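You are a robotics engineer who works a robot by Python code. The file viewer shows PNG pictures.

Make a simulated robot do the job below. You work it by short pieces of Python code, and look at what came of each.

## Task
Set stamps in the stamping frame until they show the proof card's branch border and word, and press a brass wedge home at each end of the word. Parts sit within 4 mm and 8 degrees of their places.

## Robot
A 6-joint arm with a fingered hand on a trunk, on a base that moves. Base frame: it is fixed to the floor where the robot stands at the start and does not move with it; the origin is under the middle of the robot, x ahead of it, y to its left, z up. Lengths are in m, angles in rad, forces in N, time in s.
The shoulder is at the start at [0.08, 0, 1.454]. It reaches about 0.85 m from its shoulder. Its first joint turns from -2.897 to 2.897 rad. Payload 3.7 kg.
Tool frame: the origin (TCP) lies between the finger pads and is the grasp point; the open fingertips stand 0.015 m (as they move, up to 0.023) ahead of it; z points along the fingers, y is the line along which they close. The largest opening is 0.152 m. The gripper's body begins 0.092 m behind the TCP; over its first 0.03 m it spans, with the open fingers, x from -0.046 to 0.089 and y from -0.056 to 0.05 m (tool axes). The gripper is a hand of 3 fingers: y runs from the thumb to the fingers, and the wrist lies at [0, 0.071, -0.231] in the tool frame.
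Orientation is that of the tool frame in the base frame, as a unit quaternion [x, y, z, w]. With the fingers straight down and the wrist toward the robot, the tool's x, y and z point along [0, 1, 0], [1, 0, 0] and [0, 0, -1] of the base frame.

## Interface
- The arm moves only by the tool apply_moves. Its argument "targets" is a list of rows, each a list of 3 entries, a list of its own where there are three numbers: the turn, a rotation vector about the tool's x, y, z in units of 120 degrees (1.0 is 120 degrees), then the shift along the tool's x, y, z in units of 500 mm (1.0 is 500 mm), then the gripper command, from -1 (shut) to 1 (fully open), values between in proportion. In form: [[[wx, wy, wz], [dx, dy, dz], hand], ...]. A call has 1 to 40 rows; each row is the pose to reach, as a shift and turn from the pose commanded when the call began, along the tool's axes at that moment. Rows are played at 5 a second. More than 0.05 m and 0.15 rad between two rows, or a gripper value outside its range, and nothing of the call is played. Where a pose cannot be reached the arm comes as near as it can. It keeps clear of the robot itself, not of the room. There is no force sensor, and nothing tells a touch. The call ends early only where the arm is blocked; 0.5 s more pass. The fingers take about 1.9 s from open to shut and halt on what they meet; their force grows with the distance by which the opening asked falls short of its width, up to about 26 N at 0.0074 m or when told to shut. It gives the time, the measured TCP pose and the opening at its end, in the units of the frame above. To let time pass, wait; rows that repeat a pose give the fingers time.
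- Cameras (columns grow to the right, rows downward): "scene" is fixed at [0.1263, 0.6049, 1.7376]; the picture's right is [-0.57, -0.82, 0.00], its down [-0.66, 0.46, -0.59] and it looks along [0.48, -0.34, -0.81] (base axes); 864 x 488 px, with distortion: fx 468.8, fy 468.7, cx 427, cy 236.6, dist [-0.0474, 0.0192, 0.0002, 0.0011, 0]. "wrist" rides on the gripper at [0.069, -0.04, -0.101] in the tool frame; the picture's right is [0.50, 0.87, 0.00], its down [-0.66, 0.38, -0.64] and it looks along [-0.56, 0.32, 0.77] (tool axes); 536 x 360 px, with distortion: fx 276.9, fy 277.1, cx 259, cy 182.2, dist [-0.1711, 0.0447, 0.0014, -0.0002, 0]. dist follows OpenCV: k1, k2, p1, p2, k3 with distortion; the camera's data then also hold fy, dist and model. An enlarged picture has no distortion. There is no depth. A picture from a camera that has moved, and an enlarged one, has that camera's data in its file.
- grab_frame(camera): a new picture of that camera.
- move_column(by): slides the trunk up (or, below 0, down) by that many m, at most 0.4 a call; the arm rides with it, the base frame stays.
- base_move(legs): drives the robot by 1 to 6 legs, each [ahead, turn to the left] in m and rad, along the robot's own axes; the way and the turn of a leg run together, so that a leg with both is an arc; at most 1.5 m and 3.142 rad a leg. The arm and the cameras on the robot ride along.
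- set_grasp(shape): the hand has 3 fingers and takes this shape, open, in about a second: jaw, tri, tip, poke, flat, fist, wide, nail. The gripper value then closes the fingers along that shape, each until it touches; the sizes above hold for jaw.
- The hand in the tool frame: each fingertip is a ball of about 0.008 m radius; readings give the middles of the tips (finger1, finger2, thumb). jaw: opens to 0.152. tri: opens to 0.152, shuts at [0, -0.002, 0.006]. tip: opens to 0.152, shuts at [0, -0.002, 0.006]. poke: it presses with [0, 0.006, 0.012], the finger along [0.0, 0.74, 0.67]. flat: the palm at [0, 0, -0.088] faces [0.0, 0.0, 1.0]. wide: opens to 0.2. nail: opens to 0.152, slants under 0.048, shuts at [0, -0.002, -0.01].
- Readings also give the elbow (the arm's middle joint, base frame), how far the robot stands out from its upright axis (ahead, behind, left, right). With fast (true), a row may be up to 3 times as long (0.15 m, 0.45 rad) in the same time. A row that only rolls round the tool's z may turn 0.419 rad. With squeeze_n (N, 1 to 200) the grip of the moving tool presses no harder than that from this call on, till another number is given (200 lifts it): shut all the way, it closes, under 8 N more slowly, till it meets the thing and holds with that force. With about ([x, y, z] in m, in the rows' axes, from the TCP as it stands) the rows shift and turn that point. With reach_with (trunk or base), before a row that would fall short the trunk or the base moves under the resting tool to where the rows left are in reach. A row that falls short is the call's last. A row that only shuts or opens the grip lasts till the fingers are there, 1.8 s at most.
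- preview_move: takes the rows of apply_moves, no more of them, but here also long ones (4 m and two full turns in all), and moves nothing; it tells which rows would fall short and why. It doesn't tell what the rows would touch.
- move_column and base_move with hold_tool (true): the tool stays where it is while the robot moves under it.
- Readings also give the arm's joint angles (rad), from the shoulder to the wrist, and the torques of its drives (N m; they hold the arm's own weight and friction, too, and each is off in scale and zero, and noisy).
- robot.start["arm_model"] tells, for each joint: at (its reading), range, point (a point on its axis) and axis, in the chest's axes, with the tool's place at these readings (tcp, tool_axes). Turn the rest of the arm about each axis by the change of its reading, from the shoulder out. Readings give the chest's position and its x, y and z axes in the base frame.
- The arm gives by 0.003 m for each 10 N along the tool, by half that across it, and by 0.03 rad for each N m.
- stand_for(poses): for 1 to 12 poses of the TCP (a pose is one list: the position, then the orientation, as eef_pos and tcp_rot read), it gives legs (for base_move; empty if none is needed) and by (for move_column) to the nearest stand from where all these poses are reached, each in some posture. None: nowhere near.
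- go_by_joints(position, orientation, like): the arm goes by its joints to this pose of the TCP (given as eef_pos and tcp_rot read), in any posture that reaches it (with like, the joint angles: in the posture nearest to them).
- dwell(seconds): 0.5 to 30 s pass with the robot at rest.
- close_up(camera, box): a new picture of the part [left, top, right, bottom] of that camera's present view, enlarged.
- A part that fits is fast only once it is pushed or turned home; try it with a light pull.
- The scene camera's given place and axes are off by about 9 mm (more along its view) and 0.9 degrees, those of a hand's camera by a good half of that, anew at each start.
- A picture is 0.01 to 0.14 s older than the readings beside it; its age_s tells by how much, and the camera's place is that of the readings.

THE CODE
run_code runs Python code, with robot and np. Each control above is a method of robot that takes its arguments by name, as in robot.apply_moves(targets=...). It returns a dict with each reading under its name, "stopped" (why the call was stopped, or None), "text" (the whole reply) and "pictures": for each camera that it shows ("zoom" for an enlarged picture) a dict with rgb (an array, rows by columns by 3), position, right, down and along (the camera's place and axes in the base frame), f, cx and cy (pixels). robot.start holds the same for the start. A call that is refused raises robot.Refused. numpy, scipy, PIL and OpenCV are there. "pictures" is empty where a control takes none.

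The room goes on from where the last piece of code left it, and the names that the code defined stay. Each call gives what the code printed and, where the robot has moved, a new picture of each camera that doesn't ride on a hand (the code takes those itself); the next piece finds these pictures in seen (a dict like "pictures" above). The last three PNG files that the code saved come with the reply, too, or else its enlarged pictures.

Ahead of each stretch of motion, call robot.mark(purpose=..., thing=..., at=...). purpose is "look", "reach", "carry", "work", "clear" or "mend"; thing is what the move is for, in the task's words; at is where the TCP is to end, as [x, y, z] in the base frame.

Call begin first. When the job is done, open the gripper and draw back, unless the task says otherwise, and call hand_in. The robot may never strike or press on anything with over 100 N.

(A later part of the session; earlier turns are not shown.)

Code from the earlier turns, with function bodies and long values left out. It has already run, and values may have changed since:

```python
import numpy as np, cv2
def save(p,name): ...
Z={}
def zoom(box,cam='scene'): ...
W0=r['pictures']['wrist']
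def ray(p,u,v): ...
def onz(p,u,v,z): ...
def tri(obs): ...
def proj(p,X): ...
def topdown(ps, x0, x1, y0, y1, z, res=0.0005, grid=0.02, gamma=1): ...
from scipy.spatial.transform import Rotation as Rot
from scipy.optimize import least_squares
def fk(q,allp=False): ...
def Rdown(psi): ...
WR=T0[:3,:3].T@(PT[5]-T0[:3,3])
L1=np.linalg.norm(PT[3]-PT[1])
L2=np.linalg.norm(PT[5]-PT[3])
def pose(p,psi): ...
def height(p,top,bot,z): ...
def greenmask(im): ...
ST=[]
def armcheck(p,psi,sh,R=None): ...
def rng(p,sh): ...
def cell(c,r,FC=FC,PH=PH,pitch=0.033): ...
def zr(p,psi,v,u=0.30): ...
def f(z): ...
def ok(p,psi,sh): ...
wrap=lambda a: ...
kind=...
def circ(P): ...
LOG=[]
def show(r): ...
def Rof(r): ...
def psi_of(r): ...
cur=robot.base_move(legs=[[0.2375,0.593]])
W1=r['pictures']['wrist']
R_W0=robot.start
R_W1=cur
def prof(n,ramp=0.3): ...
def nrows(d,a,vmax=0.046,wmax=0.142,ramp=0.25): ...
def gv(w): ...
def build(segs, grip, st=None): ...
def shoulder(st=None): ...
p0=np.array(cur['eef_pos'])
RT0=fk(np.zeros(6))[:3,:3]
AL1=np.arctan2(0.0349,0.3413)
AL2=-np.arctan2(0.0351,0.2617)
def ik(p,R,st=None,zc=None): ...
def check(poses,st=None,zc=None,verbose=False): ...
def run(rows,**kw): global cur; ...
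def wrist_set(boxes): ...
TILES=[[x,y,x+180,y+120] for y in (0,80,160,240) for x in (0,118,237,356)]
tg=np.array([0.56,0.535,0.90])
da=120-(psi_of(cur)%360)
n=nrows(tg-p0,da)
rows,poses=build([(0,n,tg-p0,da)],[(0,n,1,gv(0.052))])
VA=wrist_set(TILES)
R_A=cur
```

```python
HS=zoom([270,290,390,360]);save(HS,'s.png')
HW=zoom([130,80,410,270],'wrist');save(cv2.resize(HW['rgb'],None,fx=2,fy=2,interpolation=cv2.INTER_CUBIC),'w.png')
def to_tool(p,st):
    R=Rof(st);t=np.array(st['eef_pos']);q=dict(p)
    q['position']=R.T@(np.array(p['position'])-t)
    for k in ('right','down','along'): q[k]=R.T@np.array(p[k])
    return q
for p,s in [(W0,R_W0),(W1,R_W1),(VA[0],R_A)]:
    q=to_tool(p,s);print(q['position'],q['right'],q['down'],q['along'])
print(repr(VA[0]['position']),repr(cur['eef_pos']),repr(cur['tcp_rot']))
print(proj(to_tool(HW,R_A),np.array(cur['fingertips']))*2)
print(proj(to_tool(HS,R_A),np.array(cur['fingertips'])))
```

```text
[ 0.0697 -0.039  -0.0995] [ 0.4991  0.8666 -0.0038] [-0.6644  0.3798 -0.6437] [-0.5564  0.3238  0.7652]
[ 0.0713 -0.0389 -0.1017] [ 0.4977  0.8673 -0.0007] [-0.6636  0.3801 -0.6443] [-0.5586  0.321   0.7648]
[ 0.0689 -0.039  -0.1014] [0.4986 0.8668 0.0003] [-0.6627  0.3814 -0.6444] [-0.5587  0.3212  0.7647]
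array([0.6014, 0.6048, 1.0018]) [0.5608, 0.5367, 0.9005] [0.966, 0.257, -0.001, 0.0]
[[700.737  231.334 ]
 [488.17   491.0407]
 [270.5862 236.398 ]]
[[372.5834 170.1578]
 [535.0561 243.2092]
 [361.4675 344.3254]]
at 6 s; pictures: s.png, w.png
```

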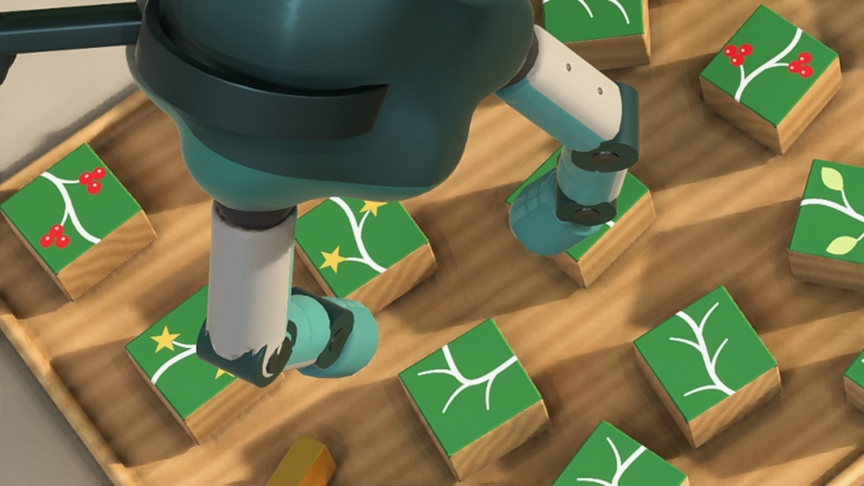

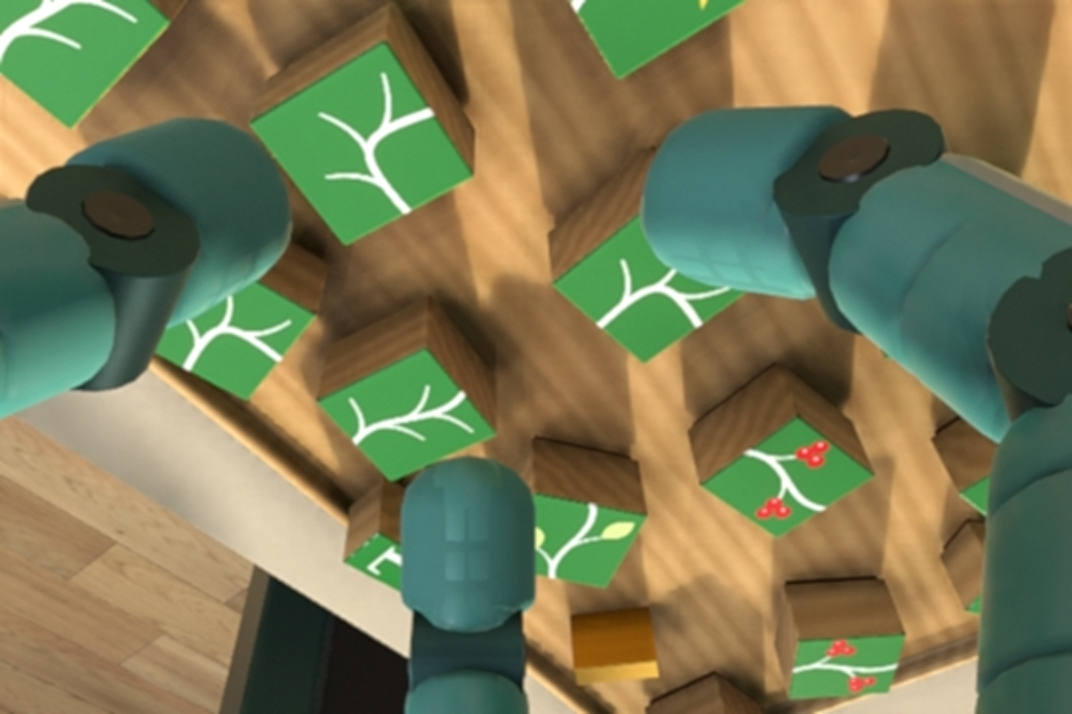

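```python
def corr(p,c):
    # c: rotvec(3), shift(3) in the camera's own axes
    Rc=np.stack([p['right'],p['down'],p['along']],1);u,_,vt=np.linalg.svd(Rc);Rc=u@vt
    R2=Rc@cv2.Rodrigues(np.array(c[:3],float))[0];q=dict(p)
    q['position']=np.array(p['position'])+Rc@np.array(c[3:6]);q['right'],q['down'],q['along']=R2[:,0],R2[:,1],R2[:,2];return q
def rect(x,y,z,ang,a,b):
    # a along heading ang, b across
    e=np.array([np.cos(np.radians(ang)),np.sin(np.radians(ang)),0]);l=np.array([-e[1],e[0],0]);c=np.array([x,y,z])
    return np.array([c+e*a/2+l*b/2,c+e*a/2-l*b/2,c-e*a/2-l*b/2,c-e*a/2+l*b/2])
def isgreen(c): return (c[1]-c[0]>18)&(c[1]-c[2]>18)&(c[1]>1.25*c[2])&(c[1]>1.2*c[0])
def isfinger(c): return (c[1]>c[0]*1.12)&(c[2]>c[0]*1.05)&(c[2]>0.8*c[1])
def edge_pts(p,C,wmm=1.5,ns=14,inside=isgreen):
    im=p['rgb'].astype(np.float32);h,w=im.shape[:2];out=[];cen=C.mean(0)
    for e in range(4):
        A,B=C[e],C[(e+1)%4];nrm=(A+B)/2-cen;nrm/=np.linalg.norm(nrm)
        for t in np.linspace(0.1,0.9,ns):
            X=A+(B-A)*t
            if (X-p['position'])@p['along']<0.03: continue
            u0=proj(p,X);u1=proj(p,X+nrm*wmm*1e-3);tg=proj(p,X+(B-A)*0.02)-u0;tg/=np.linalg.norm(tg);n2=np.array([-tg[1],tg[0]]);L=(u1-u0)@n2;n2*=np.sign(L);L=max(abs(L),4)
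            s=np.linspace(-L,L,int(4*L)+1);pts=u0+s[:,None]*n2
            if pts.min()<2 or pts[:,0].max()>w-3 or pts[:,1].max()>h-3: continue
            pr=np.mean([cv2.remap(im,(pts[:,0]+k*tg[0]).astype(np.float32)[None],(pts[:,1]+k*tg[1]).astype(np.float32)[None],cv2.INTER_LINEAR)[0] for k in (-1,0,1)],0)
            g=np.array([inside(c) for c in pr])
            if not g[:3].all() or g[-3:].any(): continue
            j=np.argmin(g)
            if g[j+2:].any(): continue
            m=max(6,int(0.35*len(s)/2));m=min(m,10);ci=pr[max(0,j-m-2):max(1,j-m+2)].mean(0);co=pr[min(len(s)-1,j+m-2):j+m+2].mean(0)
            if isfinger(co) or co.min()>190 or np.linalg.norm(co-ci)<25: continue
            if co.max()<45: continue
            a=(pr-ci)@(co-ci)/((co-ci)@(co-ci));lo=max(0,j-m);hi=min(len(s)-1,j+m)
            k=[i for i in range(lo,hi) if a[i]<=0.5<a[i+1]]
            if len(k)!=1: continue
            k=k[0];sv=s[k]+(0.5-a[k])/(a[k+1]-a[k])*(s[1]-s[0]);out.append((e,*(u0+sv*n2)))
    return np.array(out).reshape(-1,3)
def norm_xy(p,uv):
    if 'dist' in p:
        K=np.array([[p['f'],0,p['cx']],[0,p.get('fy',p['f']),p['cy']],[0,0,1]])
        return cv2.undistortPointsIter(np.array(uv,float).reshape(-1,1,2),K,np.array(p['dist']),None,None,(3,50,1e-9))[:,0]
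    return (np.array(uv,float)-[p['cx'],p['cy']])/p['f']
def line_res(cam,C,E,xy):
    # angular distance of rays from the planes through the camera and the edges
    D=xy[:,:1]*cam['right']+xy[:,1:]*cam['down']+cam['along'];D/=np.linalg.norm(D,axis=1)[:,None]
    N=np.cross(C-cam['position'],np.roll(C,-1,0)-cam['position']);N/=np.linalg.norm(N,axis=1)[:,None]
    return (D*N[E]).sum(1)
OB={k:dict(x=s['x'],y=s['y'],ang=s['ang'],a=0.032,b=0.032) for k,s in enumerate(ST)}
for k in (2,7,19): OB[k].update(a=0.0168,b=0.0262)
OB[6].update(a=0.0262,b=0.0168)
ZT=0.82
def orect(o,z=None): return rect(o['x'],o['y'],ZT if z is None else z,o['ang'],o['a'],o['b'])
def coarse(p,pairs):
    f=lambda c:np.r_[np.concatenate([proj(corr(p,c),[OB[k]['x'],OB[k]['y'],ZT])-np.array(uv) for k,uv in pairs]),c[:3]/0.05,c[3:]/0.03]
    r=least_squares(f,np.zeros(6));print('coarse',r.x,np.abs(r.fun).max());return r.x
cA=coarse(VA[0],[(k,np.array(uv)/2-0.25) for k,uv in [(17,(280,158)),(13,(447,226)),(8,(607,121)),(2,(863,146)),(16,(470,378)),(10,(685,415)),(12,(715,518)),(15,(641,571))]])
c1=coarse(Z['w1a'],[(17,(405,127)),(18,(306,135)),(13,(348,167)),(16,(260,166)),(11,(293,202)),(9,(437,180)),(4,(464,212)),(2,(343,246)),(0,(235,271)),(15,(62,217))])
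def overlay(p,Cs,scale=2,pts=None):
    im=cv2.resize(p['rgb'],None,fx=scale,fy=scale,interpolation=cv2.INTER_CUBIC)
    for C in Cs:
        if ((C-p['position'])@p['along']).min()<0.02: continue
        cv2.polylines(im,[np.int32(((proj(p,C)+.5)*scale-.5)*16)],True,(255,0,255),1,cv2.LINE_AA,4)
    if pts is not None:
        for u,v in pts: cv2.circle(im,(int((u+.5)*scale),int((v+.5)*scale)),1,(255,255,0),-1)
    return im
save(overlay(corr(HW,cA),[orect(o) for o in OB.values()]),'w.png')
save(overlay(corr(Z['w1a'],c1),[orect(o) for o in OB.values()]),'w2.png')
```

```text
coarse [ 0.0054 -0.0047 -0.0083  0.0178 -0.0054 -0.0004] 0.9292570944618319
coarse [ 0.0027 -0.0015 -0.002   0.0027 -0.0013  0.0021] 2.5166006672475874
at 6 s; pictures: w.png, w2.png
```

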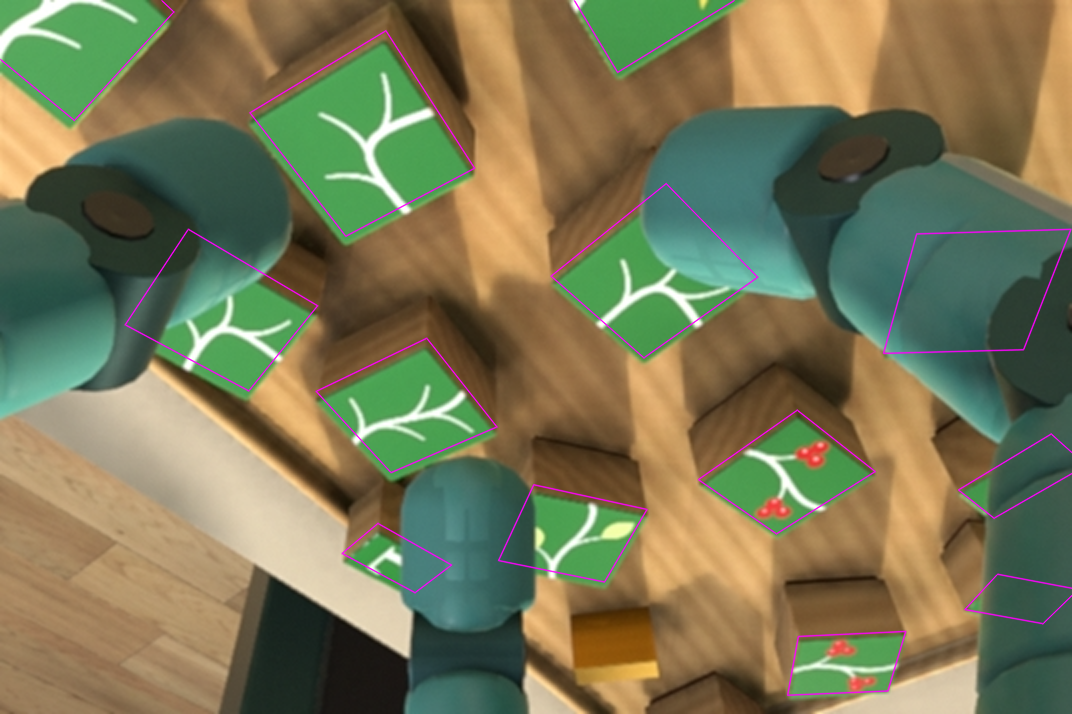

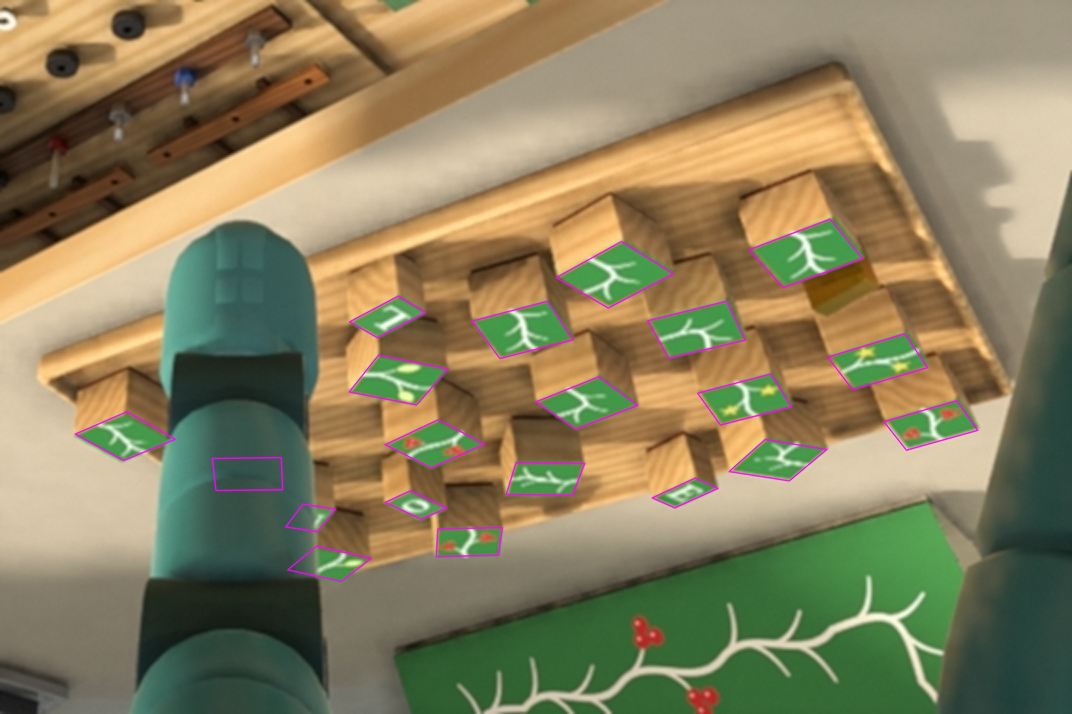

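```python
def collect(pics,c,objs,wmm):
    out=[]
    for p in pics:
        q=corr(p,c)
        for k,o in objs.items():
            C=orect(o)
            if ((C-q['position'])@q['along']).min()<0.03: continue
            uv=proj(q,C);h,w=p['rgb'].shape[:2]
            if uv[:,0].max()<0 or uv[:,1].max()<0 or uv[:,0].min()>w or uv[:,1].min()>h: continue
            E=edge_pts(q,C,wmm)
            if len(E): out.append((k,E[:,0].astype(int),norm_xy(p,E[:,1:]),p['f']))
    # merge per object
    M={}
    for k,e,xy,f in out: M.setdefault(k,[]).append((e,xy))
    return {k:(np.concatenate([a for a,b in v]),np.concatenate([b for a,b in v])) for k,v in M.items()}
def refine_view(pics,c,objs,ws=(3,2,1.5)):
    for w in ws:
        M=collect(pics,c,objs,w)
        f=lambda c:np.r_[np.concatenate([line_res(corr(pics[0],c),orect(objs[k]),e,xy) for k,(e,xy) in M.items()])*1000,c[:3]/0.05,c[3:]/0.03]
        r=least_squares(f,c,loss='soft_l1',f_scale=0.7,x_scale=0.01);c=r.x
    print('view',c,'n',len(r.fun),'med mrad %.2f'%np.median(abs(r.fun)));return c,M
cA,MA=refine_view(VA[1:],cA,OB)
c1,M1=refine_view([Z[n] for n in ('w1c','w1d','w1a','f2')],c1,OB)
c0=coarse(Z['wt'],[(19,(313,77)),(15,(130,275)),(12,(252,273))])
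c0,M0=refine_view([Z['wt'],Z['wt2']],c0,OB)
cS,MS=refine_view([Z[n] for n in ('t1','t2','t3','t4')],np.zeros(6),OB,ws=(1.5,))
save(overlay(corr(HW,cA),[orect(o) for o in OB.values()]),'w.png')
```

```text
view [ 0.0066  0.0041  0.0001  0.0157 -0.0071  0.0008] n 1326 med mrad 0.45
view [ 0.0014  0.0033  0.      0.0006 -0.001   0.0061] n 1903 med mrad 0.16
coarse [-0.0049  0.0084  0.0055  0.0018 -0.0013  0.0119] 0.39742511545176257
view [ 0.0028  0.0036 -0.0005  0.0018  0.0029  0.0065] n 373 med mrad 0.24
view [-0.0017  0.0009 -0.0004 -0.0008 -0.0019 -0.0003] n 1994 med mrad 0.08
at 6 s; pictures: w.png
```

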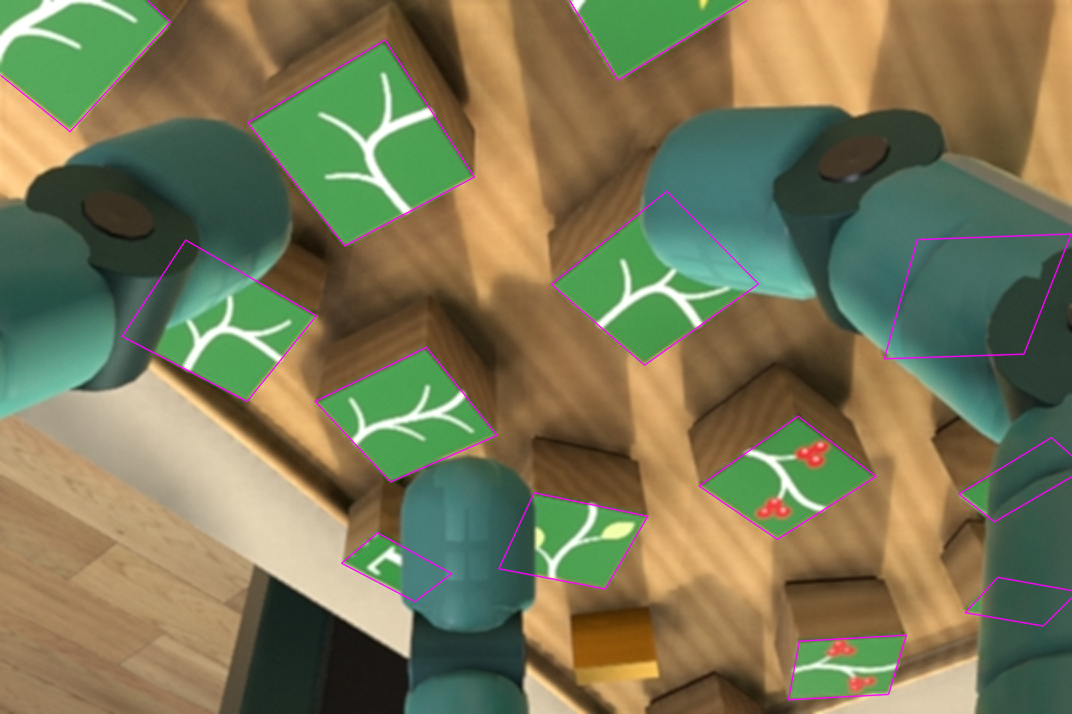

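```python
VIEWS=[dict(p=Z['t1'],M=MS,w=False),dict(p=Z['wt'],M=M0,w=True),dict(p=Z['w1a'],M=M1,w=True),dict(p=VA[1],M=MA,w=True)]
KEYS=sorted(OB)
def bundle(VIEWS,extra=None,x0=None):
    nv=len(VIEWS);no=len(KEYS)
    def unpack(x):
        cw,cs,zt,sz=x[:6],x[6:12],x[12],x[13:16];o=x[16:16+3*no].reshape(-1,3);pv=x[16+3*no:].reshape(-1,6)
        objs={}
        for k,v in zip(KEYS,o):
            a,b=(sz[1],sz[2]) if k in (2,7,19) else (sz[2],sz[1]) if k==6 else (sz[0],sz[0])
            objs[k]=dict(x=v[0],y=v[1],ang=v[2]*1000,a=a,b=b)
        return cw,cs,zt,sz,objs,pv
    def f(x):
        cw,cs,zt,sz,objs,pv=unpack(x);R=[cw[:3]/0.006,cw[3:]/0.004,cs[:3]/0.01,cs[3:]/0.008,(pv[:,:3]/0.001).ravel(),(pv[:,3:]/0.0008).ravel()]
        for v,n in zip(VIEWS,pv):
            cam=corr(v['p'],cw+n if v['w'] else cs)
            for k,(e,xy) in v['M'].items():
                r=line_res(cam,orect(objs[k],zt),e,xy)/(0.0004 if v['w'] else 0.00015);r=np.sign(r)*np.sqrt(2*(np.sqrt(1+r*r)-1));R.append(r*np.sqrt(min(1,12/len(r))))
        if extra: R.append(extra(cw,cs,pv))
        return np.concatenate(R)
    xi=np.r_[np.zeros(12),ZT,0.032,0.0168,0.0262,np.array([[OB[k]['x'],OB[k]['y'],OB[k]['ang']/1000] for k in KEYS]).ravel(),np.zeros(6*nv)]
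    if x0 is not None: xi[:12]=x0
    r=least_squares(f,xi,x_scale=0.001,max_nfev=40);cov=np.linalg.inv(r.jac.T@r.jac);sd=np.sqrt(np.diag(cov))
    cw,cs,zt,sz,objs,pv=unpack(r.x);print('cost',r.cost,'\ncw',cw,sd[:6],'\ncs',cs,sd[6:12],'\nzt',zt,sd[12],'sz',sz,'\npv',pv);return cw,cs,zt,sz,objs,pv
CW,CS,zt,sz,objs,pv=bundle(VIEWS)
print([(k,round(objs[k]['x']-OB[k]['x'],4),round(objs[k]['y']-OB[k]['y'],4),round(objs[k]['ang']-OB[k]['ang'],1)) for k in KEYS])
def balls(p,cs_,r=0.008,scale=2):
    im=cv2.resize(p['rgb'],None,fx=scale,fy=scale,interpolation=cv2.INTER_CUBIC)
    for c in cs_:
        d=np.array(c)-p['position'];D=np.linalg.norm(d);d/=D;a=np.cross(d,[0,0,1.]);a/=np.linalg.norm(a);b=np.cross(d,a);t=np.linspace(0,6.29,50)[:,None]
        cv2.polylines(im,[np.int32(((proj(p,np.array(c)+r*(a*np.cos(t)+b*np.sin(t)))+.5)*scale-.5)*16)],True,(255,0,255),1,cv2.LINE_AA,4)
    return im
save(balls(to_tool(corr(HW,CW),R_A),R_A['fingertips']),'w.png');save(balls(to_tool(corr(HS,CS),R_A),R_A['fingertips'],scale=1),'s.png')
```

```text
cost 329.5872135858057 
cw [ 0.0036  0.0033 -0.0008  0.0008  0.0025 -0.0005] [0.0006 0.0023 0.0027 0.0014 0.0028 0.0028] 
cs [-0.0093  0.0014 -0.0015 -0.0007  0.0003  0.0079] [0.001  0.0022 0.0029 0.0017 0.0024 0.0039] 
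zt 0.832813998812687 0.003907166081959519 sz [0.031  0.0163 0.0255] 
pv [[-0.      0.     -0.     -0.     -0.     -0.    ]
 [ 0.0005 -0.0003 -0.0005 -0.0005  0.0007 -0.0006]
 [-0.0003  0.0007  0.0002  0.0004 -0.0006  0.0008]
 [-0.0002 -0.0003  0.0003  0.0001  0.0001 -0.0002]]
[(0, np.float64(-0.0192), np.float64(0.0076), np.float64(0.6)), (1, np.float64(-0.0191), np.float64(0.0098), np.float64(0.4)), (2, np.float64(-0.0187), np.float64(0.0046), np.float64(-0.0)), (3, np.float64(-0.0184), np.float64(0.0033), np.float64(-0.3)), (4, np.float64(-0.0182), np.float64(0.0014), np.float64(0.3)), (5, np.float64(-0.0175), np.float64(0.0059), np.float64(0.6)), (6, np.float64(-0.0175), np.float64(0.0078), np.float64(-0.9)), (7, np.float64(-0.0173), np.float64(0.0093), np.float64(-0.6)), (8, np.float64(-0.0165), np.float64(0.0032), np.float64(-0.0)), (9, np.float64(-0.0162), np.float64(0.0016), np.float64(-0.7)), (10, np.float64(-0.0159), np.float64(0.0069), np.float64(0.2)), (11, np.float64(-0.0157), np.float64(0.0049), np.float64(-0.0)), (12, np.float64(-0.0155), np.float64(0.0092), np.float64(0.2)), (13, np.float64(-0.0146), np.float64(0.0032), np.float64(0.3)), (14, np.float64(-0.0142), np.float64(0.0065), np.float64(0.3)), (15, np.float64(-0.0141), np.float64(0.01), np.float64(-0.1)), (16, np.float64(-0.0139), np.float64(0.0049), np.float64(0.3)), (17, np.float64(-0.0134), np.float64(0.0019), np.float64(-0.4)), (18, np.float64(-0.0132), np.float64(0.0038), np.float64(-0.2)), (19, np.float64(-0.0127), np.float64(0.0061), np.float64(0.1))]
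at 6 s; pictures: w.png, s.png
```

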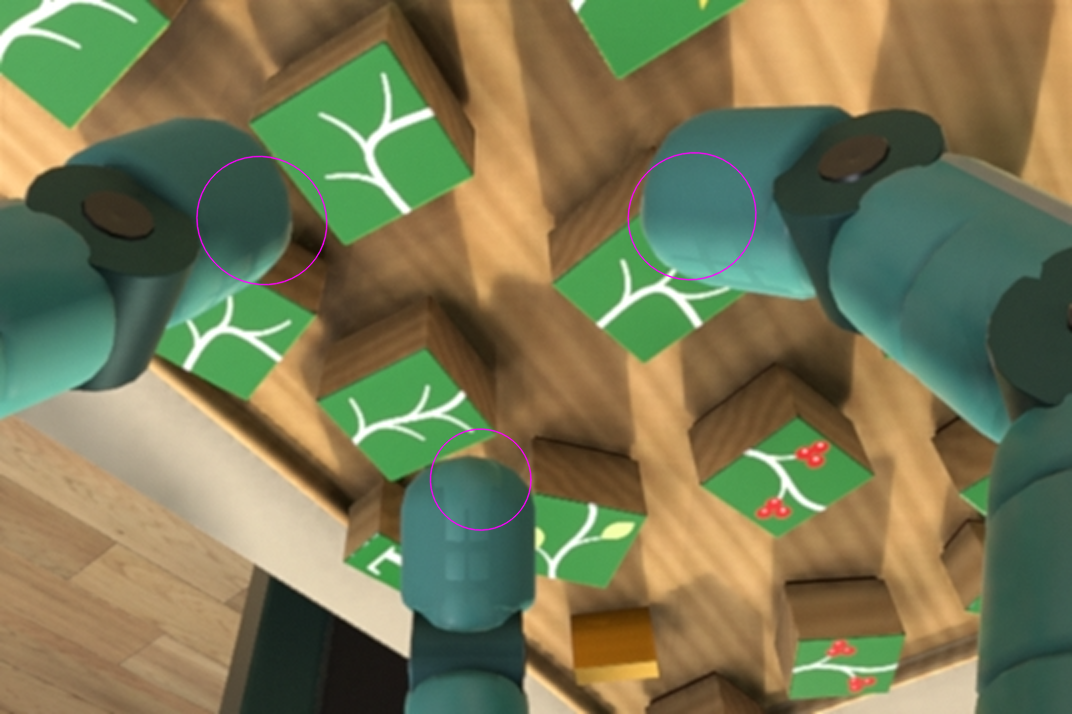

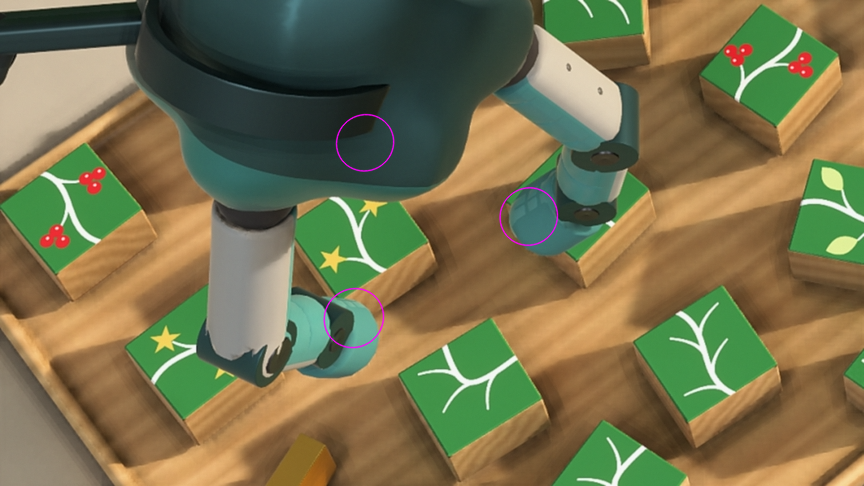

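```python
FZ=dict(th=zoom([120,100,210,160],'wrist'),f1=zoom([298,98,388,158],'wrist'),thm=zoom([15,132,105,192],'wrist'),f1m=zoom([385,132,475,192],'wrist'),f2=zoom([208,198,298,258],'wrist'),f2b=zoom([208,270,298,330],'wrist'))
save(np.vstack([np.hstack([FZ['th']['rgb'],FZ['f1']['rgb']]),np.hstack([FZ['thm']['rgb'],FZ['f1m']['rgb']]),np.hstack([FZ['f2']['rgb'],FZ['f2b']['rgb']])]),'w.png')
a=cv2.resize(HS['rgb'][270:400,190:400],None,fx=3,fy=3,interpolation=cv2.INTER_CUBIC);b=cv2.resize(HS['rgb'][135:265,490:650],None,fx=3,fy=3,interpolation=cv2.INTER_CUBIC)
save(np.hstack([a,b]),'s.png');print([ (k,v['rgb'].shape,v['f']) for k,v in FZ.items()])
```

```text
[('th', (357, 536, 3), 1506.3), ('f1', (357, 536, 3), 1524.8), ('thm', (357, 536, 3), 1252.3), ('f1m', (357, 536, 3), 1324.5), ('f2', (357, 536, 3), 1615.5), ('f2b', (357, 536, 3), 1483.1)]
at 6 s; pictures: w.png, s.png
```

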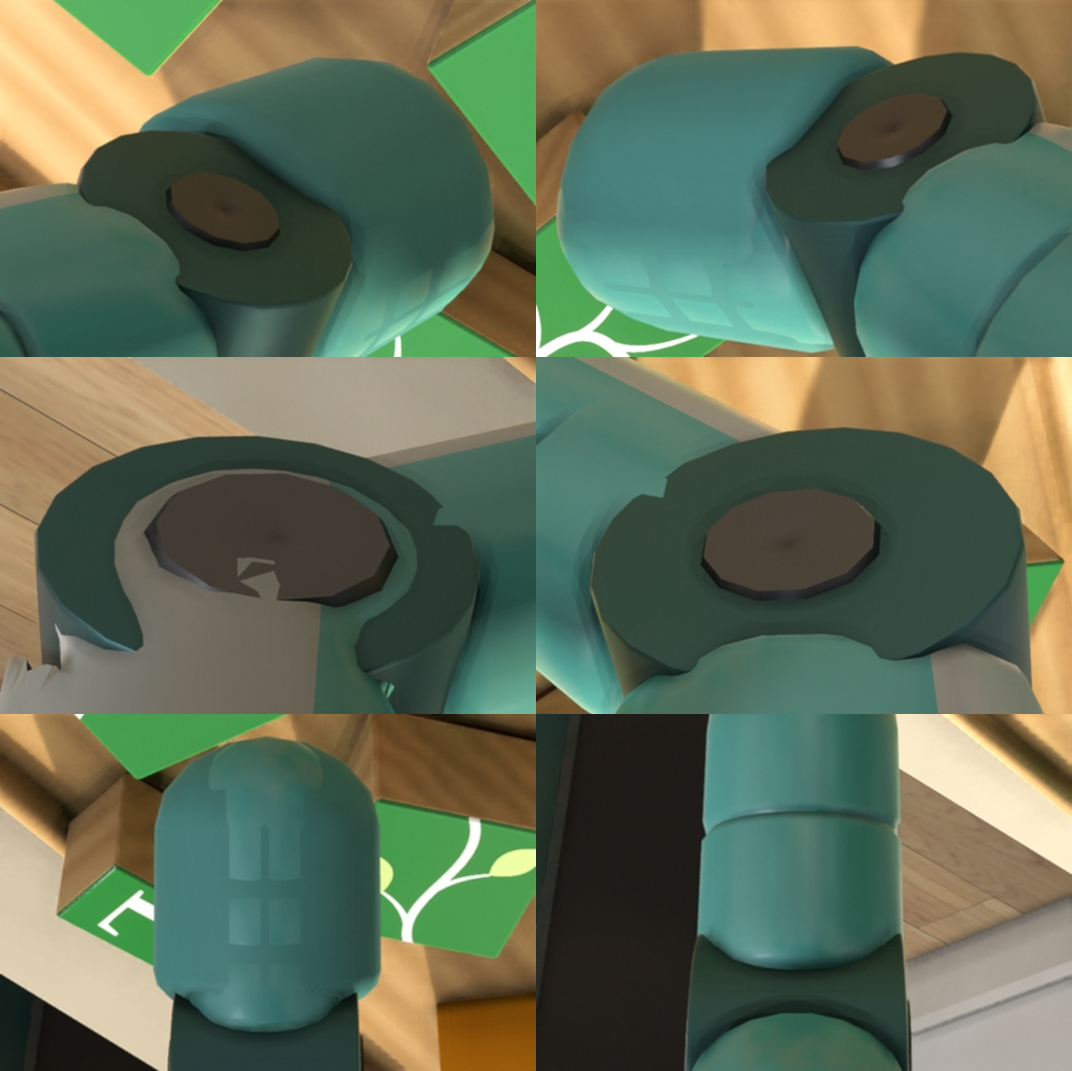

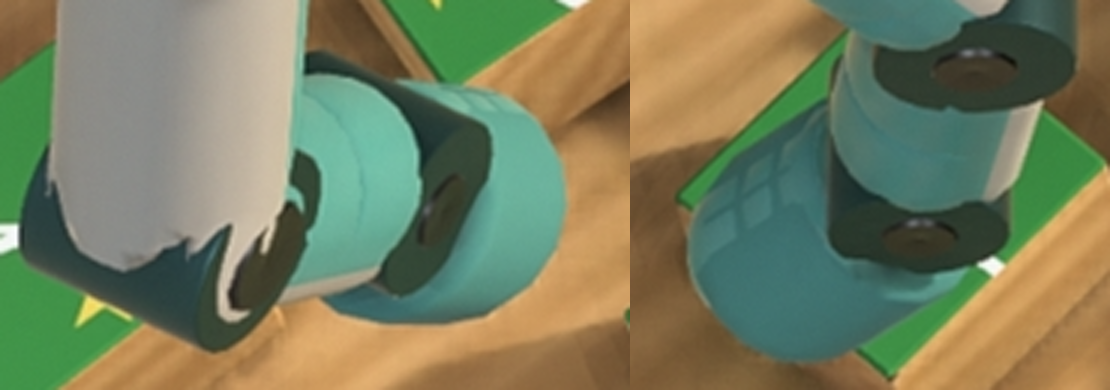

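```python
FA=dict(f1=30,f2=150,th=-90)
def fpt(f,r,z,w=0):
    a=np.radians(FA[f]);return np.array([r*np.cos(a)-w*np.sin(a),r*np.sin(a)+w*np.cos(a),z])
SIL_W=[('th','th',[(330,57),(390,62),(440,85),(470,120),(489,170),(494,210),(488,250)]),('f1','f1',[(100,62),(62,88),(40,130),(27,170),(22,215),(28,260)]),('f2','f2',[(265,22),(225,28),(190,50),(165,80),(305,28),(340,52),(368,80)])]
SIL_S=[('th',[(190+x/3,270+y/3) for x,y in [(520,105),(548,135),(566,190),(560,240),(530,285),(480,317)]]),('f2',[(490+(x-630)/3,135+y/3) for x,y in [(700,205),(688,250),(700,300),(740,338),(790,360),(830,355)]])]
NOM=to_tool(VA[0],R_A)
for k in ('position','right','down','along'): NOM[k]=np.mean([to_tool(p,s)[k] for p,s in [(W0,R_W0),(W1,R_W1),(VA[0],R_A)]],0)
NOM['position']=np.array([0.069,-0.040,-0.101])*0.6+0.4*NOM['position']
def tcam(p,cw):
    q=dict(p);q.update({k:NOM[k] for k in ('position','right','down','along')});return corr(q,cw)
def tool_from_cam(cam,cw):
    t=tcam(cam,cw);A=np.stack([t['right'],t['down'],t['along']],1);B=np.stack([cam['right'],cam['down'],cam['along']],1);R=B@A.T;return cam['position']-R@t['position'],R
def pdist(cam,uv,X):
    o,d=ray(cam,*uv);v=X-o;return v-d*(v@d)
def hand_res(cw,cs,nA,h):
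    rd,zd,wd,rm,zm,wm,wmt,rt,zt_,rho=h;R=[]
    for n,uv,X in [('th',(226,208),fpt('th',rd,zd,wd)),('f1',(355,128),fpt('f1',rd,zd,-wd)),('thm',(272,180),fpt('th',rm,zm,wmt)),('f1m',(255,183),fpt('f1',rm,zm,-wm))]:
        R+=list(pdist(tcam(FZ[n],cw),uv,X)/0.0004)
    nrm=fpt('f2',0,0,1)
    for n,uv,dep in [('f2',(267,166),0.15),('f2',(265,316),0.15),('f2b',(265,106),0.15)]:
        o,d=ray(tcam(FZ[n],cw),*uv);R.append((o+d*dep)@nrm/0.0003)
    t,Rr=tool_from_cam(corr(VA[0],cw+nA),cw);sc=corr(HS,cs)
    for uv,X in [((338.3,340.3),fpt('th',rd,zd,-wd)),((280.7,357.3),fpt('th',rm,zm,-wmt)),((586.7,216),fpt('f2',rd,zd,wd)),((605,160.3),fpt('f2',rm,zm,wm))]:
        R+=list(pdist(sc,uv,t+Rr@X)/0.0005)
    for f_,n,pts in SIL_W:
        c=tcam(FZ[n],cw);R+=[(np.linalg.norm(pdist(c,uv,fpt(f_,rt,zt_)))-rho)/0.0008 for uv in pts]
    for f_,pts in SIL_S: R+=[(np.linalg.norm(pdist(sc,uv,t+Rr@fpt(f_,rt,zt_)))-rho)/0.0008 for uv in pts]
    return np.array(R)
H0=np.array([0.045,-0.012,0.01,0.065,-0.04,0.011,0.012,0.035,0.003,0.0095]);HH=[H0]
r=least_squares(lambda x:np.r_[hand_res(x[:6],np.r_[CS[:3],x[6:9]],np.zeros(6),x[9:]),(x[:3]-CW[:3])/0.002,(x[3:6]-CW[3:])/0.004,(x[6:9]-CS[3:])/0.01],np.r_[CW,CS[3:],H0],x_scale=0.001)
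print(r.x[:6],r.x[6:9],r.x[9:],r.cost);print(np.round(r.fun,1))
H0=r.x[9:]
```

```text
[ 0.0041  0.0047 -0.0008  0.0021  0.0064 -0.0024] [-0.0077  0.0025  0.0371] [ 0.0465 -0.027   0.0122  0.06   -0.0549  0.0117  0.0112  0.0372 -0.0039  0.011 ] 149.55569899009487
[ 2.5 -8.8  1.  -7.6 -0.1 -1.6 -0.4  2.7  0.9  2.3  1.  -0.6  0.8  1.3  1.5 -5.   2.2 -2.5  1.1 -2.9  0.6  5.   5.2  1.8 -1.3 -3.  -0.2 -0.6 -0.1
  0.4  0.3  0.   0.1  0.3  1.4  1.4  0.5 -0.  -0.1  0.1 -0.6 -0.2 -0.1  0.2 -0.7 -1.1 -0.6 -0.2 -0.2 -0.3 -0.2 -0.6 -0.8 -1.   0.1  0.8  0.6  1.
  0.5  0.2  0.7  0.   0.3  1.  -0.5 -0.7  0.2  2.9]
at 6 s; pictures: none, as the robot has not moved
```

```python
def hand_res(cw,cs,nA,h):
    rd,zd,wd,rm,zm,wm,rt,zt_,rho, Rd,Zd,Wd,Rm,Zm,Wm,Rt,Zt_,Rho=h;R=[]
    for n,uv,X in [('th',(226,208),fpt('th',Rd,Zd,Wd)),('f1',(355,128),fpt('f1',rd,zd,-wd)),('thm',(272,180),fpt('th',Rm,Zm,Wm)),('f1m',(255,183),fpt('f1',rm,zm,-wm))]:
        R+=list(pdist(tcam(FZ[n],cw),uv,X)/0.0004)
    nrm=fpt('f2',0,0,1)
    for n,uv,dep in [('f2',(267,166),0.15),('f2',(265,316),0.15),('f2b',(265,106),0.15)]:
        o,d=ray(tcam(FZ[n],cw),*uv);R.append((o+d*dep)@nrm/0.0003)
    t,Rr=tool_from_cam(corr(VA[0],cw+nA),cw);sc=corr(HS,cs)
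    for uv,X in [((338.3,340.3),fpt('th',Rd,Zd,-Wd)),((280.7,357.3),fpt('th',Rm,Zm,-Wm)),((586.7,216),fpt('f2',rd,zd,wd)),((605,160.3),fpt('f2',rm,zm,wm))]:
        R+=list(pdist(sc,uv,t+Rr@X)/0.0005)
    S=lambda f_:(fpt(f_,Rt,Zt_),Rho) if f_=='th' else (fpt(f_,rt,zt_),rho)
    for f_,n,pts in SIL_W:
        c=tcam(FZ[n],cw);R+=[(np.linalg.norm(pdist(c,uv,S(f_)[0]))-S(f_)[1])/0.0008 for uv in pts]
    for f_,pts in SIL_S: R+=[(np.linalg.norm(pdist(sc,uv,t+Rr@S(f_)[0]))-S(f_)[1])/0.0008 for uv in pts]
    return np.array(R)
H0=np.r_[[0.046,-0.02,0.01,0.06,-0.05,0.011,0.036,0.0,0.01],[0.046,-0.02,0.01,0.06,-0.05,0.011,0.036,0.0,0.01]]
def bundle(VIEWS,hand=True,x0=None,iA=3):
    nv=len(VIEWS);no=len(KEYS)
    def unpack(x):
        cw,cs,zt,sz=x[:6],x[6:12],x[12],x[13:16];o=x[16:16+3*no].reshape(-1,3);pv=x[16+3*no:-18].reshape(-1,6)
        objs={}
        for k,v in zip(KEYS,o):
            a,b=(sz[1],sz[2]) if k in (2,7,19) else (sz[2],sz[1]) if k==6 else (sz[0],sz[0])
            objs[k]=dict(x=v[0],y=v[1],ang=v[2]*1000,a=a,b=b)
        return cw,cs,zt,sz,objs,pv,x[-18:]
    def f(x):
        cw,cs,zt,sz,objs,pv,h=unpack(x);R=[cw[:3]/0.006,cw[3:]/0.004,cs[:3]/0.01,cs[3:]/np.array([0.007,0.007,0.014]),(pv[:,:3]/0.001).ravel(),(pv[:,3:]/0.0008).ravel()]
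        for v,n in zip(VIEWS,pv):
            cam=corr(v['p'],cw+n if v['w'] else cs)
            for k,(e,xy) in v['M'].items():
                r=line_res(cam,orect(objs[k],zt),e,xy)/(0.0004 if v['w'] else 0.00015);r=np.sign(r)*np.sqrt(2*(np.sqrt(1+r*r)-1));R.append(r*np.sqrt(min(1,12/len(r))))
        R.append(hand_res(cw,cs,pv[iA],h))
        return np.concatenate(R)
    xi=np.r_[CW,CS,zt,sz,np.array([[objs[k]['x'],objs[k]['y'],objs[k]['ang']/1000] for k in KEYS]).ravel(),np.zeros(6*nv),H0]
    r=least_squares(f,xi,x_scale=0.001,max_nfev=25);cov=np.linalg.inv(r.jac.T@r.jac);sd=np.sqrt(np.diag(cov))
    o=unpack(r.x);print('cost',r.cost,'\ncw',o[0],sd[:6],'\ncs',o[1],sd[6:12],'\nzt',o[2],sd[12],'sz',o[3],'\npv',o[5],'\nhand',o[6][:9],o[6][9:],'\n',sd[-18:]);print(np.round(hand_res(o[0],o[1],o[5][iA],o[6]),1));return o
CW,CS,zt,sz,objs,pv,H0=bundle(VIEWS)
```

```text
cost 332.9159308371543 
cw [0.0036 0.0009 0.0021 0.0031 0.0022 0.0007] [0.0006 0.0015 0.0016 0.0003 0.0024 0.0028] 
cs [-0.0092  0.0036  0.0016 -0.0025  0.0002  0.0096] [0.001  0.0015 0.0017 0.0011 0.0024 0.0034] 
zt 0.831843996689626 0.003790054608086159 sz [0.031  0.0163 0.0255] 
pv [[ 0.      0.     -0.      0.      0.      0.    ]
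 [ 0.0006 -0.0004 -0.0005 -0.0009  0.0004 -0.0008]
 [-0.0003  0.0005  0.0003  0.0001 -0.0001  0.0012]
 [-0.0001 -0.0004  0.0004 -0.0001 -0.0003 -0.0005]] 
hand [ 0.0512 -0.0137  0.0095  0.0606 -0.0484  0.0107  0.039   0.0029  0.0115] [ 0.0435 -0.0165  0.0084  0.0624 -0.0476  0.0101  0.0365  0.0047  0.0104] 
 [0.0004 0.0045 0.0015 0.0004 0.0039 0.001  0.0007 0.0038 0.0007 0.0004 0.004  0.0009 0.0005 0.0038 0.0007 0.0007 0.0041 0.0006]
[-0.2  0.1 -0.1  0.3 -0.2  0.2  0.  -0.   0.   0.1 -0.   0.  -0.5  0.1  0.4 -0.2  0.  -0.1  0.  -0.   0.   0.4  0.   0.2  0.1  0.   0.   0.2  0.2
  0.4  0.1 -0.2  0.1  0.4  0.4  0.8  0.1 -0.   0.2  0.6 -0.1  0.1 -0.1 -0.1 -0.1 -0.6 -0.2  0.1 -0.2 -0.5 -0.3 -0.4  0.  -0.8  0.   0.3 -0.2  0.1
 -0.4]
at 6 s; pictures: none, as the robot has not moved
```

```python
OB={k:dict(v) for k,v in objs.items()};ZT=zt
for k in KEYS: print(k,'%.4f %.4f %.1f'%(OB[k]['x'],OB[k]['y'],OB[k]['ang']))
cA=CW+pv[3];c1=CW+pv[2];c0=CW+pv[1]
sc=lambda p:corr(p,CS)
WZ1=zoom([135,0,225,60],'wrist');WZ2=zoom([250,225,340,285],'wrist');WZ3=zoom([45,30,165,130],'wrist')
save(np.hstack([WZ1['rgb'],WZ2['rgb']]),'w.png');save(np.vstack([Z['w1']['rgb'],Z['w2']['rgb']]),'s.png');save(WZ3,'w2.png')
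for nm,a,b in [('plate',(478,469),(163,124)),('plate',(129,305),(455,141)),('plate',(691,183),(71,254)),('wall',(468,419),(183,157)),('wall',(168,280),(432,171)),('wall',(658,168),(97,269)),('wall',(372,46),(311,281))]:
    print(nm,tri([(sc(Z['fr']),*a),(corr(Z['wf'],c0),*b)]))
```

```text
0 0.6784 0.3919 67.2
1 0.6705 0.3198 37.1
2 0.6747 0.5010 24.5
3 0.6620 0.5466 46.3
4 0.6603 0.6133 8.7
5 0.6322 0.4468 62.6
6 0.6300 0.3839 18.8
7 0.6200 0.3333 44.7
8 0.6021 0.5460 3.5
9 0.5963 0.6017 7.1
10 0.5792 0.4138 19.2
11 0.5750 0.4852 14.7
12 0.5673 0.3266 65.2
13 0.5395 0.5416 0.0
14 0.5216 0.4203 43.4
15 0.5118 0.2941 12.3
16 0.5085 0.4797 0.6
17 0.5064 0.5911 10.5
18 0.4878 0.5236 21.6
19 0.4758 0.4353 18.5
plate (array([0.6564, 0.0016, 0.812 ]), [np.float64(0.0007475302897328031), np.float64(0.0007475302897324788)])
plate (array([0.8204, 0.0678, 0.8122]), [np.float64(8.523464897491653e-05), np.float64(8.523464897494726e-05)])
plate (array([ 0.7325, -0.1918,  0.8123]), [np.float64(8.396549549320854e-05), np.float64(8.39654954933242e-05)])
wall (array([ 0.6732, -0.005 ,  0.8244]), [np.float64(0.0007162442477526985), np.float64(0.0007162442477527336)])
wall (array([0.8133, 0.0513, 0.8245]), [np.float64(0.0005071986181864737), np.float64(0.0005071986181865789)])
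wall (array([ 0.7403, -0.1756,  0.8245]), [np.float64(0.00014660140179459196), np.float64(0.0001466014017943856)])
wall (array([ 0.8795, -0.1193,  0.8257]), [np.float64(0.0003153585867948338), np.float64(0.0003153585867950444)])
at 6 s; pictures: w.png, s.png, w2.png
```

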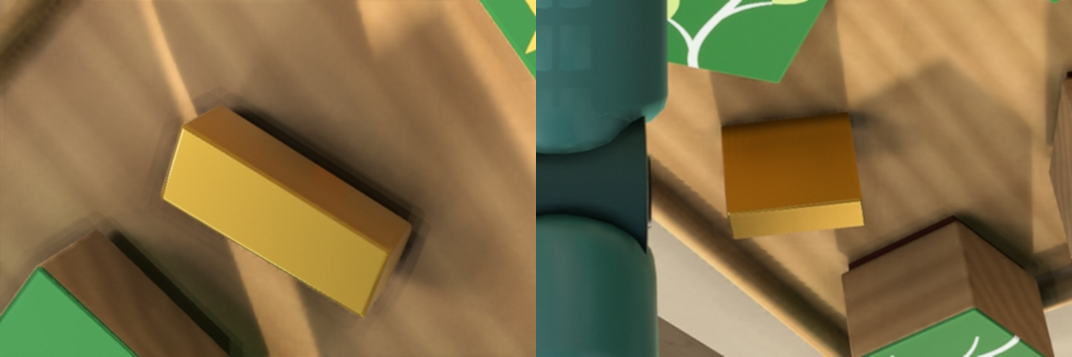

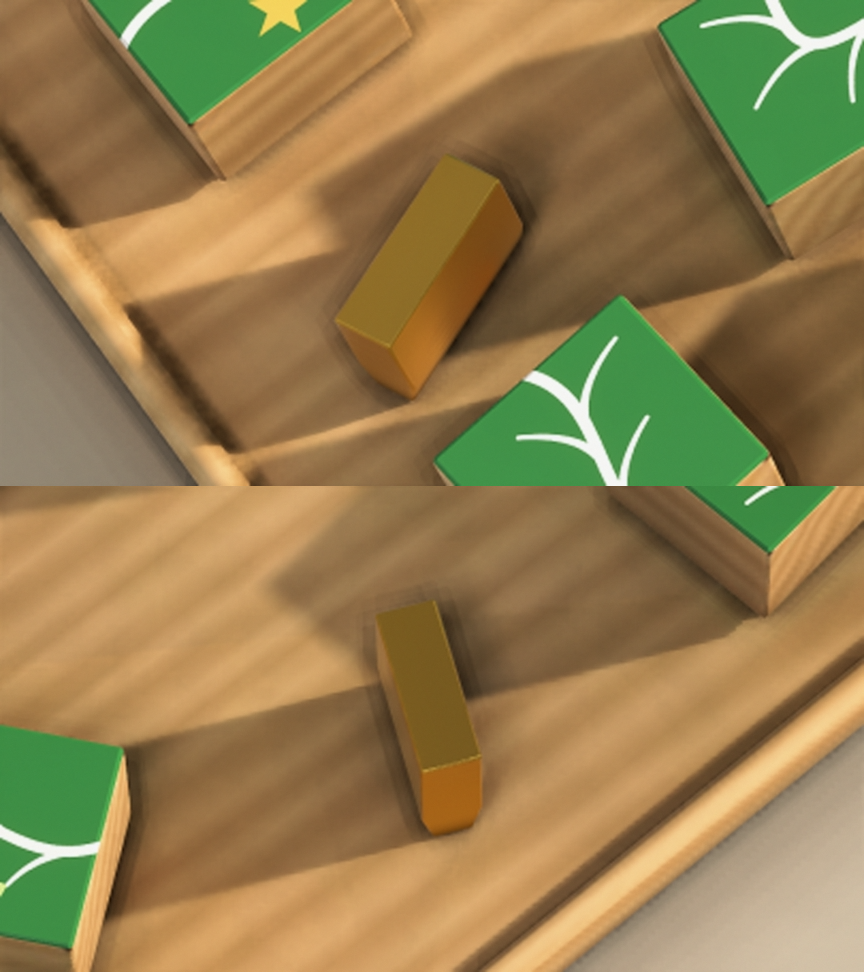

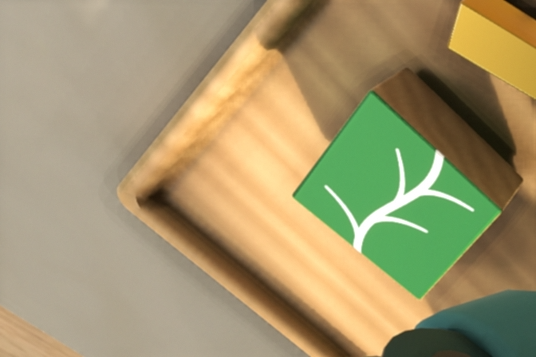

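```python
Wp=[np.array([tri([(sc(Z[n]),*a),(corr(wz,cA),*b)])[0] for a,b in prs]) for n,wz,prs in [('w1',WZ1,[((447,155),(390,254)),((500,180),(361,317)),((388,347),(162,196)),((336,322),(183,127))]),('w2',WZ2,[((376,130),(324,202)),((436,115),(326,225)),((481,271),(198,237)),((422,286),(192,213))])]]
for i,P in enumerate(Wp):
    ax=(P[0]+P[1]-P[2]-P[3])/2;cr=(P[0]+P[3]-P[1]-P[2])/2;c=P.mean(0);print(P,c,np.linalg.norm(ax),np.linalg.norm(cr),np.degrees(np.arctan2(ax[1],ax[0])))
    OB[20+i]=dict(x=c[0],y=c[1],ang=np.degrees(np.arctan2(ax[1],ax[0])),a=np.linalg.norm(ax),b=np.linalg.norm(cr))
print('wedge h',height(sc(Z['w1']),(388,347),(412,398),Wp[0][:,2].mean()),height(sc(Z['w2']),(451,278),(452,346),Wp[1][:,2].mean()))
print('stamp bottom',tri([(sc(Z['t3']),284,369),(corr(Z['w1a'],c1),406,86)]))
print('stamp h',height(sc(Z['w2']),(770,67),(766,129),ZT),height(sc(Z['w1']),(193,124),(225,179),ZT),height(corr(WZ3,cA),(500,211),(522,180),ZT))
print('rim',tri([(sc(Z['tray']),346,466),(corr(WZ3,cA),122,190)]),tri([(sc(Z['t4']),776,160),(corr(Z['w1a'],c1),22,187)]))
RIM=np.array([onz(sc(Z['tray']),u,v,0.818) for u,v in [(346,464),(673,198),(506,35),(190,248)]]);print(RIM)
def finger_pts(w,tcp,psi):
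    R=Rdown(np.radians(psi));out=[]
    for f_,(r0,z0,rho,dr,dz) in dict(f1=(0.0132,0.0029,0.0115,0.0122,-0.0166),f2=(0.0132,0.0029,0.0115,0.0122,-0.0166),th=(0.0107,0.0047,0.0104,0.007,-0.021)).items():
        out.append((f_,np.array([np.array(tcp)+R@fpt(f_,w/2+r0+dr*t,z0+dz*t) for t in np.linspace(0,1,6)]),rho))
    return out
def boxdist(P,o,top):
    a=np.radians(o['ang']);d=P[:,:2]-[o['x'],o['y']];l=np.c_[d@[np.cos(a),np.sin(a)],d@[-np.sin(a),np.cos(a)]]
    e=np.c_[np.maximum(abs(l)-[o['a']/2,o['b']/2],0),np.maximum(P[:,2]-top,0)];return np.linalg.norm(e,axis=1).min()
def grasp_tcp(k,psi,yo=0.0,dz=0.001):
    o=OB[k];return np.array([o['x'],o['y'],ZT+dz])-Rdown(np.radians(psi))[:,1]*yo
def clear(k,psi,present,w=0.042,yo=0.0,dz=0.001):
    out=[]
    for f_,P,rho in finger_pts(w,grasp_tcp(k,psi,yo,dz),psi):
        for j in present:
            if j!=k:
                d=boxdist(P,OB[j],ZT)-rho
                if d<0.003: out.append('%s-%d:%.1f'%(f_,j,d*1e3))
    return out
for k in KEYS:
    if k in (8,9): continue
    big=k not in (2,6,7,19)
    print(k,kind[k][0],' | '.join('%d %s'%(wrap(OB[k]['ang']+j),clear(k,OB[k]['ang']+j,list(OB),0.042 if big else 0.028,0 if big else 0.003)) for j in (-180,-90,0,90)))
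```

```text
[[0.5557 0.5886 0.8295]
 [0.5482 0.5846 0.83  ]
 [0.5362 0.6072 0.8298]
 [0.5434 0.6112 0.8296]] [0.5459 0.5979 0.8298] 0.025681448959818005 0.008327925957151691 -61.66963656665517
[[0.5181 0.3571 0.8308]
 [0.5151 0.3488 0.8302]
 [0.4916 0.3574 0.8299]
 [0.4944 0.3655 0.8301]] [0.5048 0.3572 0.8302] 0.02508989683423424 0.008752062861204828 -19.80293434302215
wedge h (array([0.0183]), array([ 4.3443, -2.5411])) (array([0.0221]), array([ 0.2449, -0.0045]))
stamp bottom (array([0.4887, 0.6031, 0.8114]), [np.float64(0.00039658988061512), np.float64(0.0003965898806152321)])
stamp h (array([0.0194]), array([0.1246, 0.0078])) (array([0.0195]), array([ 0.9194, -0.5559])) (array([0.0203]), array([0.2548, 0.184 ]))
rim (array([0.4421, 0.6241, 0.8122]), [np.float64(0.0005731292125424707), np.float64(0.0005731292125424984)]) (array([0.4828, 0.2677, 0.8098]), [np.float64(0.0008314879376783204), np.float64(0.000831487937678299)])
[[0.4415 0.6226 0.818 ]
 [0.4785 0.2711 0.818 ]
 [0.7188 0.2965 0.818 ]
 [0.6842 0.6479 0.818 ]]
0 berry -112 [] | -22 ['f1-6:-0.3'] | 67 ['f2-6:-10.1'] | 157 ['th-6:1.9']
1 leaf -142 [] | -52 ['f1-7:-1.7'] | 37 ['f2-7:-7.0'] | 127 []
2 E -155 ['f1-3:-5.6'] | -65 [] | 24 ['f2-3:-1.7'] | 114 ['th-3:-10.4']
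3 corner -133 ['f1-4:0.9'] | -43 ['f1-8:-3.7', 'th-2:1.5'] | 46 ['f1-2:-11.3', 'f2-8:-3.1'] | 136 ['f2-2:-2.5']
4 berry -171 [] | -81 ['th-3:1.9'] | 8 [] | 98 []
5 twig -117 [] | -27 ['f1-10:-2.7'] | 62 ['f2-10:1.7'] | 152 ['f2-6:2.0']
6 O -161 ['f1-5:1.7'] | -71 [] | 18 ['f1-7:0.2', 'f2-10:-0.5', 'th-0:-6.1'] | 108 ['f1-0:-8.8']
7 N -135 ['f2-1:-8.7'] | -45 ['f1-12:-2.6', 'f2-6:1.8', 'th-1:2.4'] | 44 ['f2-12:-0.7'] | 134 []
10 berry -160 ['f2-6:-3.4'] | -70 ['f1-14:-10.0', 'f2-5:-3.0'] | 19 [] | 109 []
11 corner -165 ['f1-8:-3.0'] | -75 ['f1-16:2.2'] | 14 ['f2-13:2.5'] | 104 []
12 berry -114 ['f2-7:-5.5'] | -24 ['f1-15:-0.8'] | 65 ['f2-15:0.9'] | 155 ['f1-7:2.1']
13 corner -179 ['f1-20:2.5', 'f2-11:-0.1', 'th-18:-2.0'] | -89 ['f2-8:1.7'] | 0 ['f1-16:1.6', 'f1-18:2.7', 'f2-17:-6.6'] | 90 ['f2-18:-8.3', 'th-20:2.8']
14 leaf -136 ['f1-16:-3.9', 'f2-10:-4.6'] | -46 ['f1-19:1.4', 'f2-16:0.3'] | 43 ['f2-19:-10.0'] | 133 ['f1-10:-5.4']
15 twig -167 [] | -77 ['f2-12:-3.7'] | 12 [] | 102 []
16 twig -179 ['f1-13:1.5', 'f2-14:-3.6'] | -89 ['f1-18:-5.1', 'th-14:1.9'] | 0 ['f1-19:-2.2', 'f2-18:-11.5'] | 90 ['f2-19:-0.1', 'th-18:-8.4']
17 twig -169 ['f2-13:-5.2'] | -79 ['f2-20:-4.3', 'th-13:1.3'] | 10 ['f1-18:0.6', 'th-20:-8.0'] | 100 ['f1-20:-2.0']
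18 corner -158 ['f1-17:0.2', 'f2-16:-5.8'] | -68 ['f2-13:1.3', 'th-16:-10.4'] | 21 ['f1-16:-1.4', 'th-13:-5.0'] | 111 ['f1-13:-3.6']
19 L -161 ['f1-16:2.9', 'f2-14:-3.8'] | -71 ['f2-16:-2.6'] | 18 [] | 108 ['f1-14:-5.9']
at 6 s; pictures: none, as the robot has not moved
```

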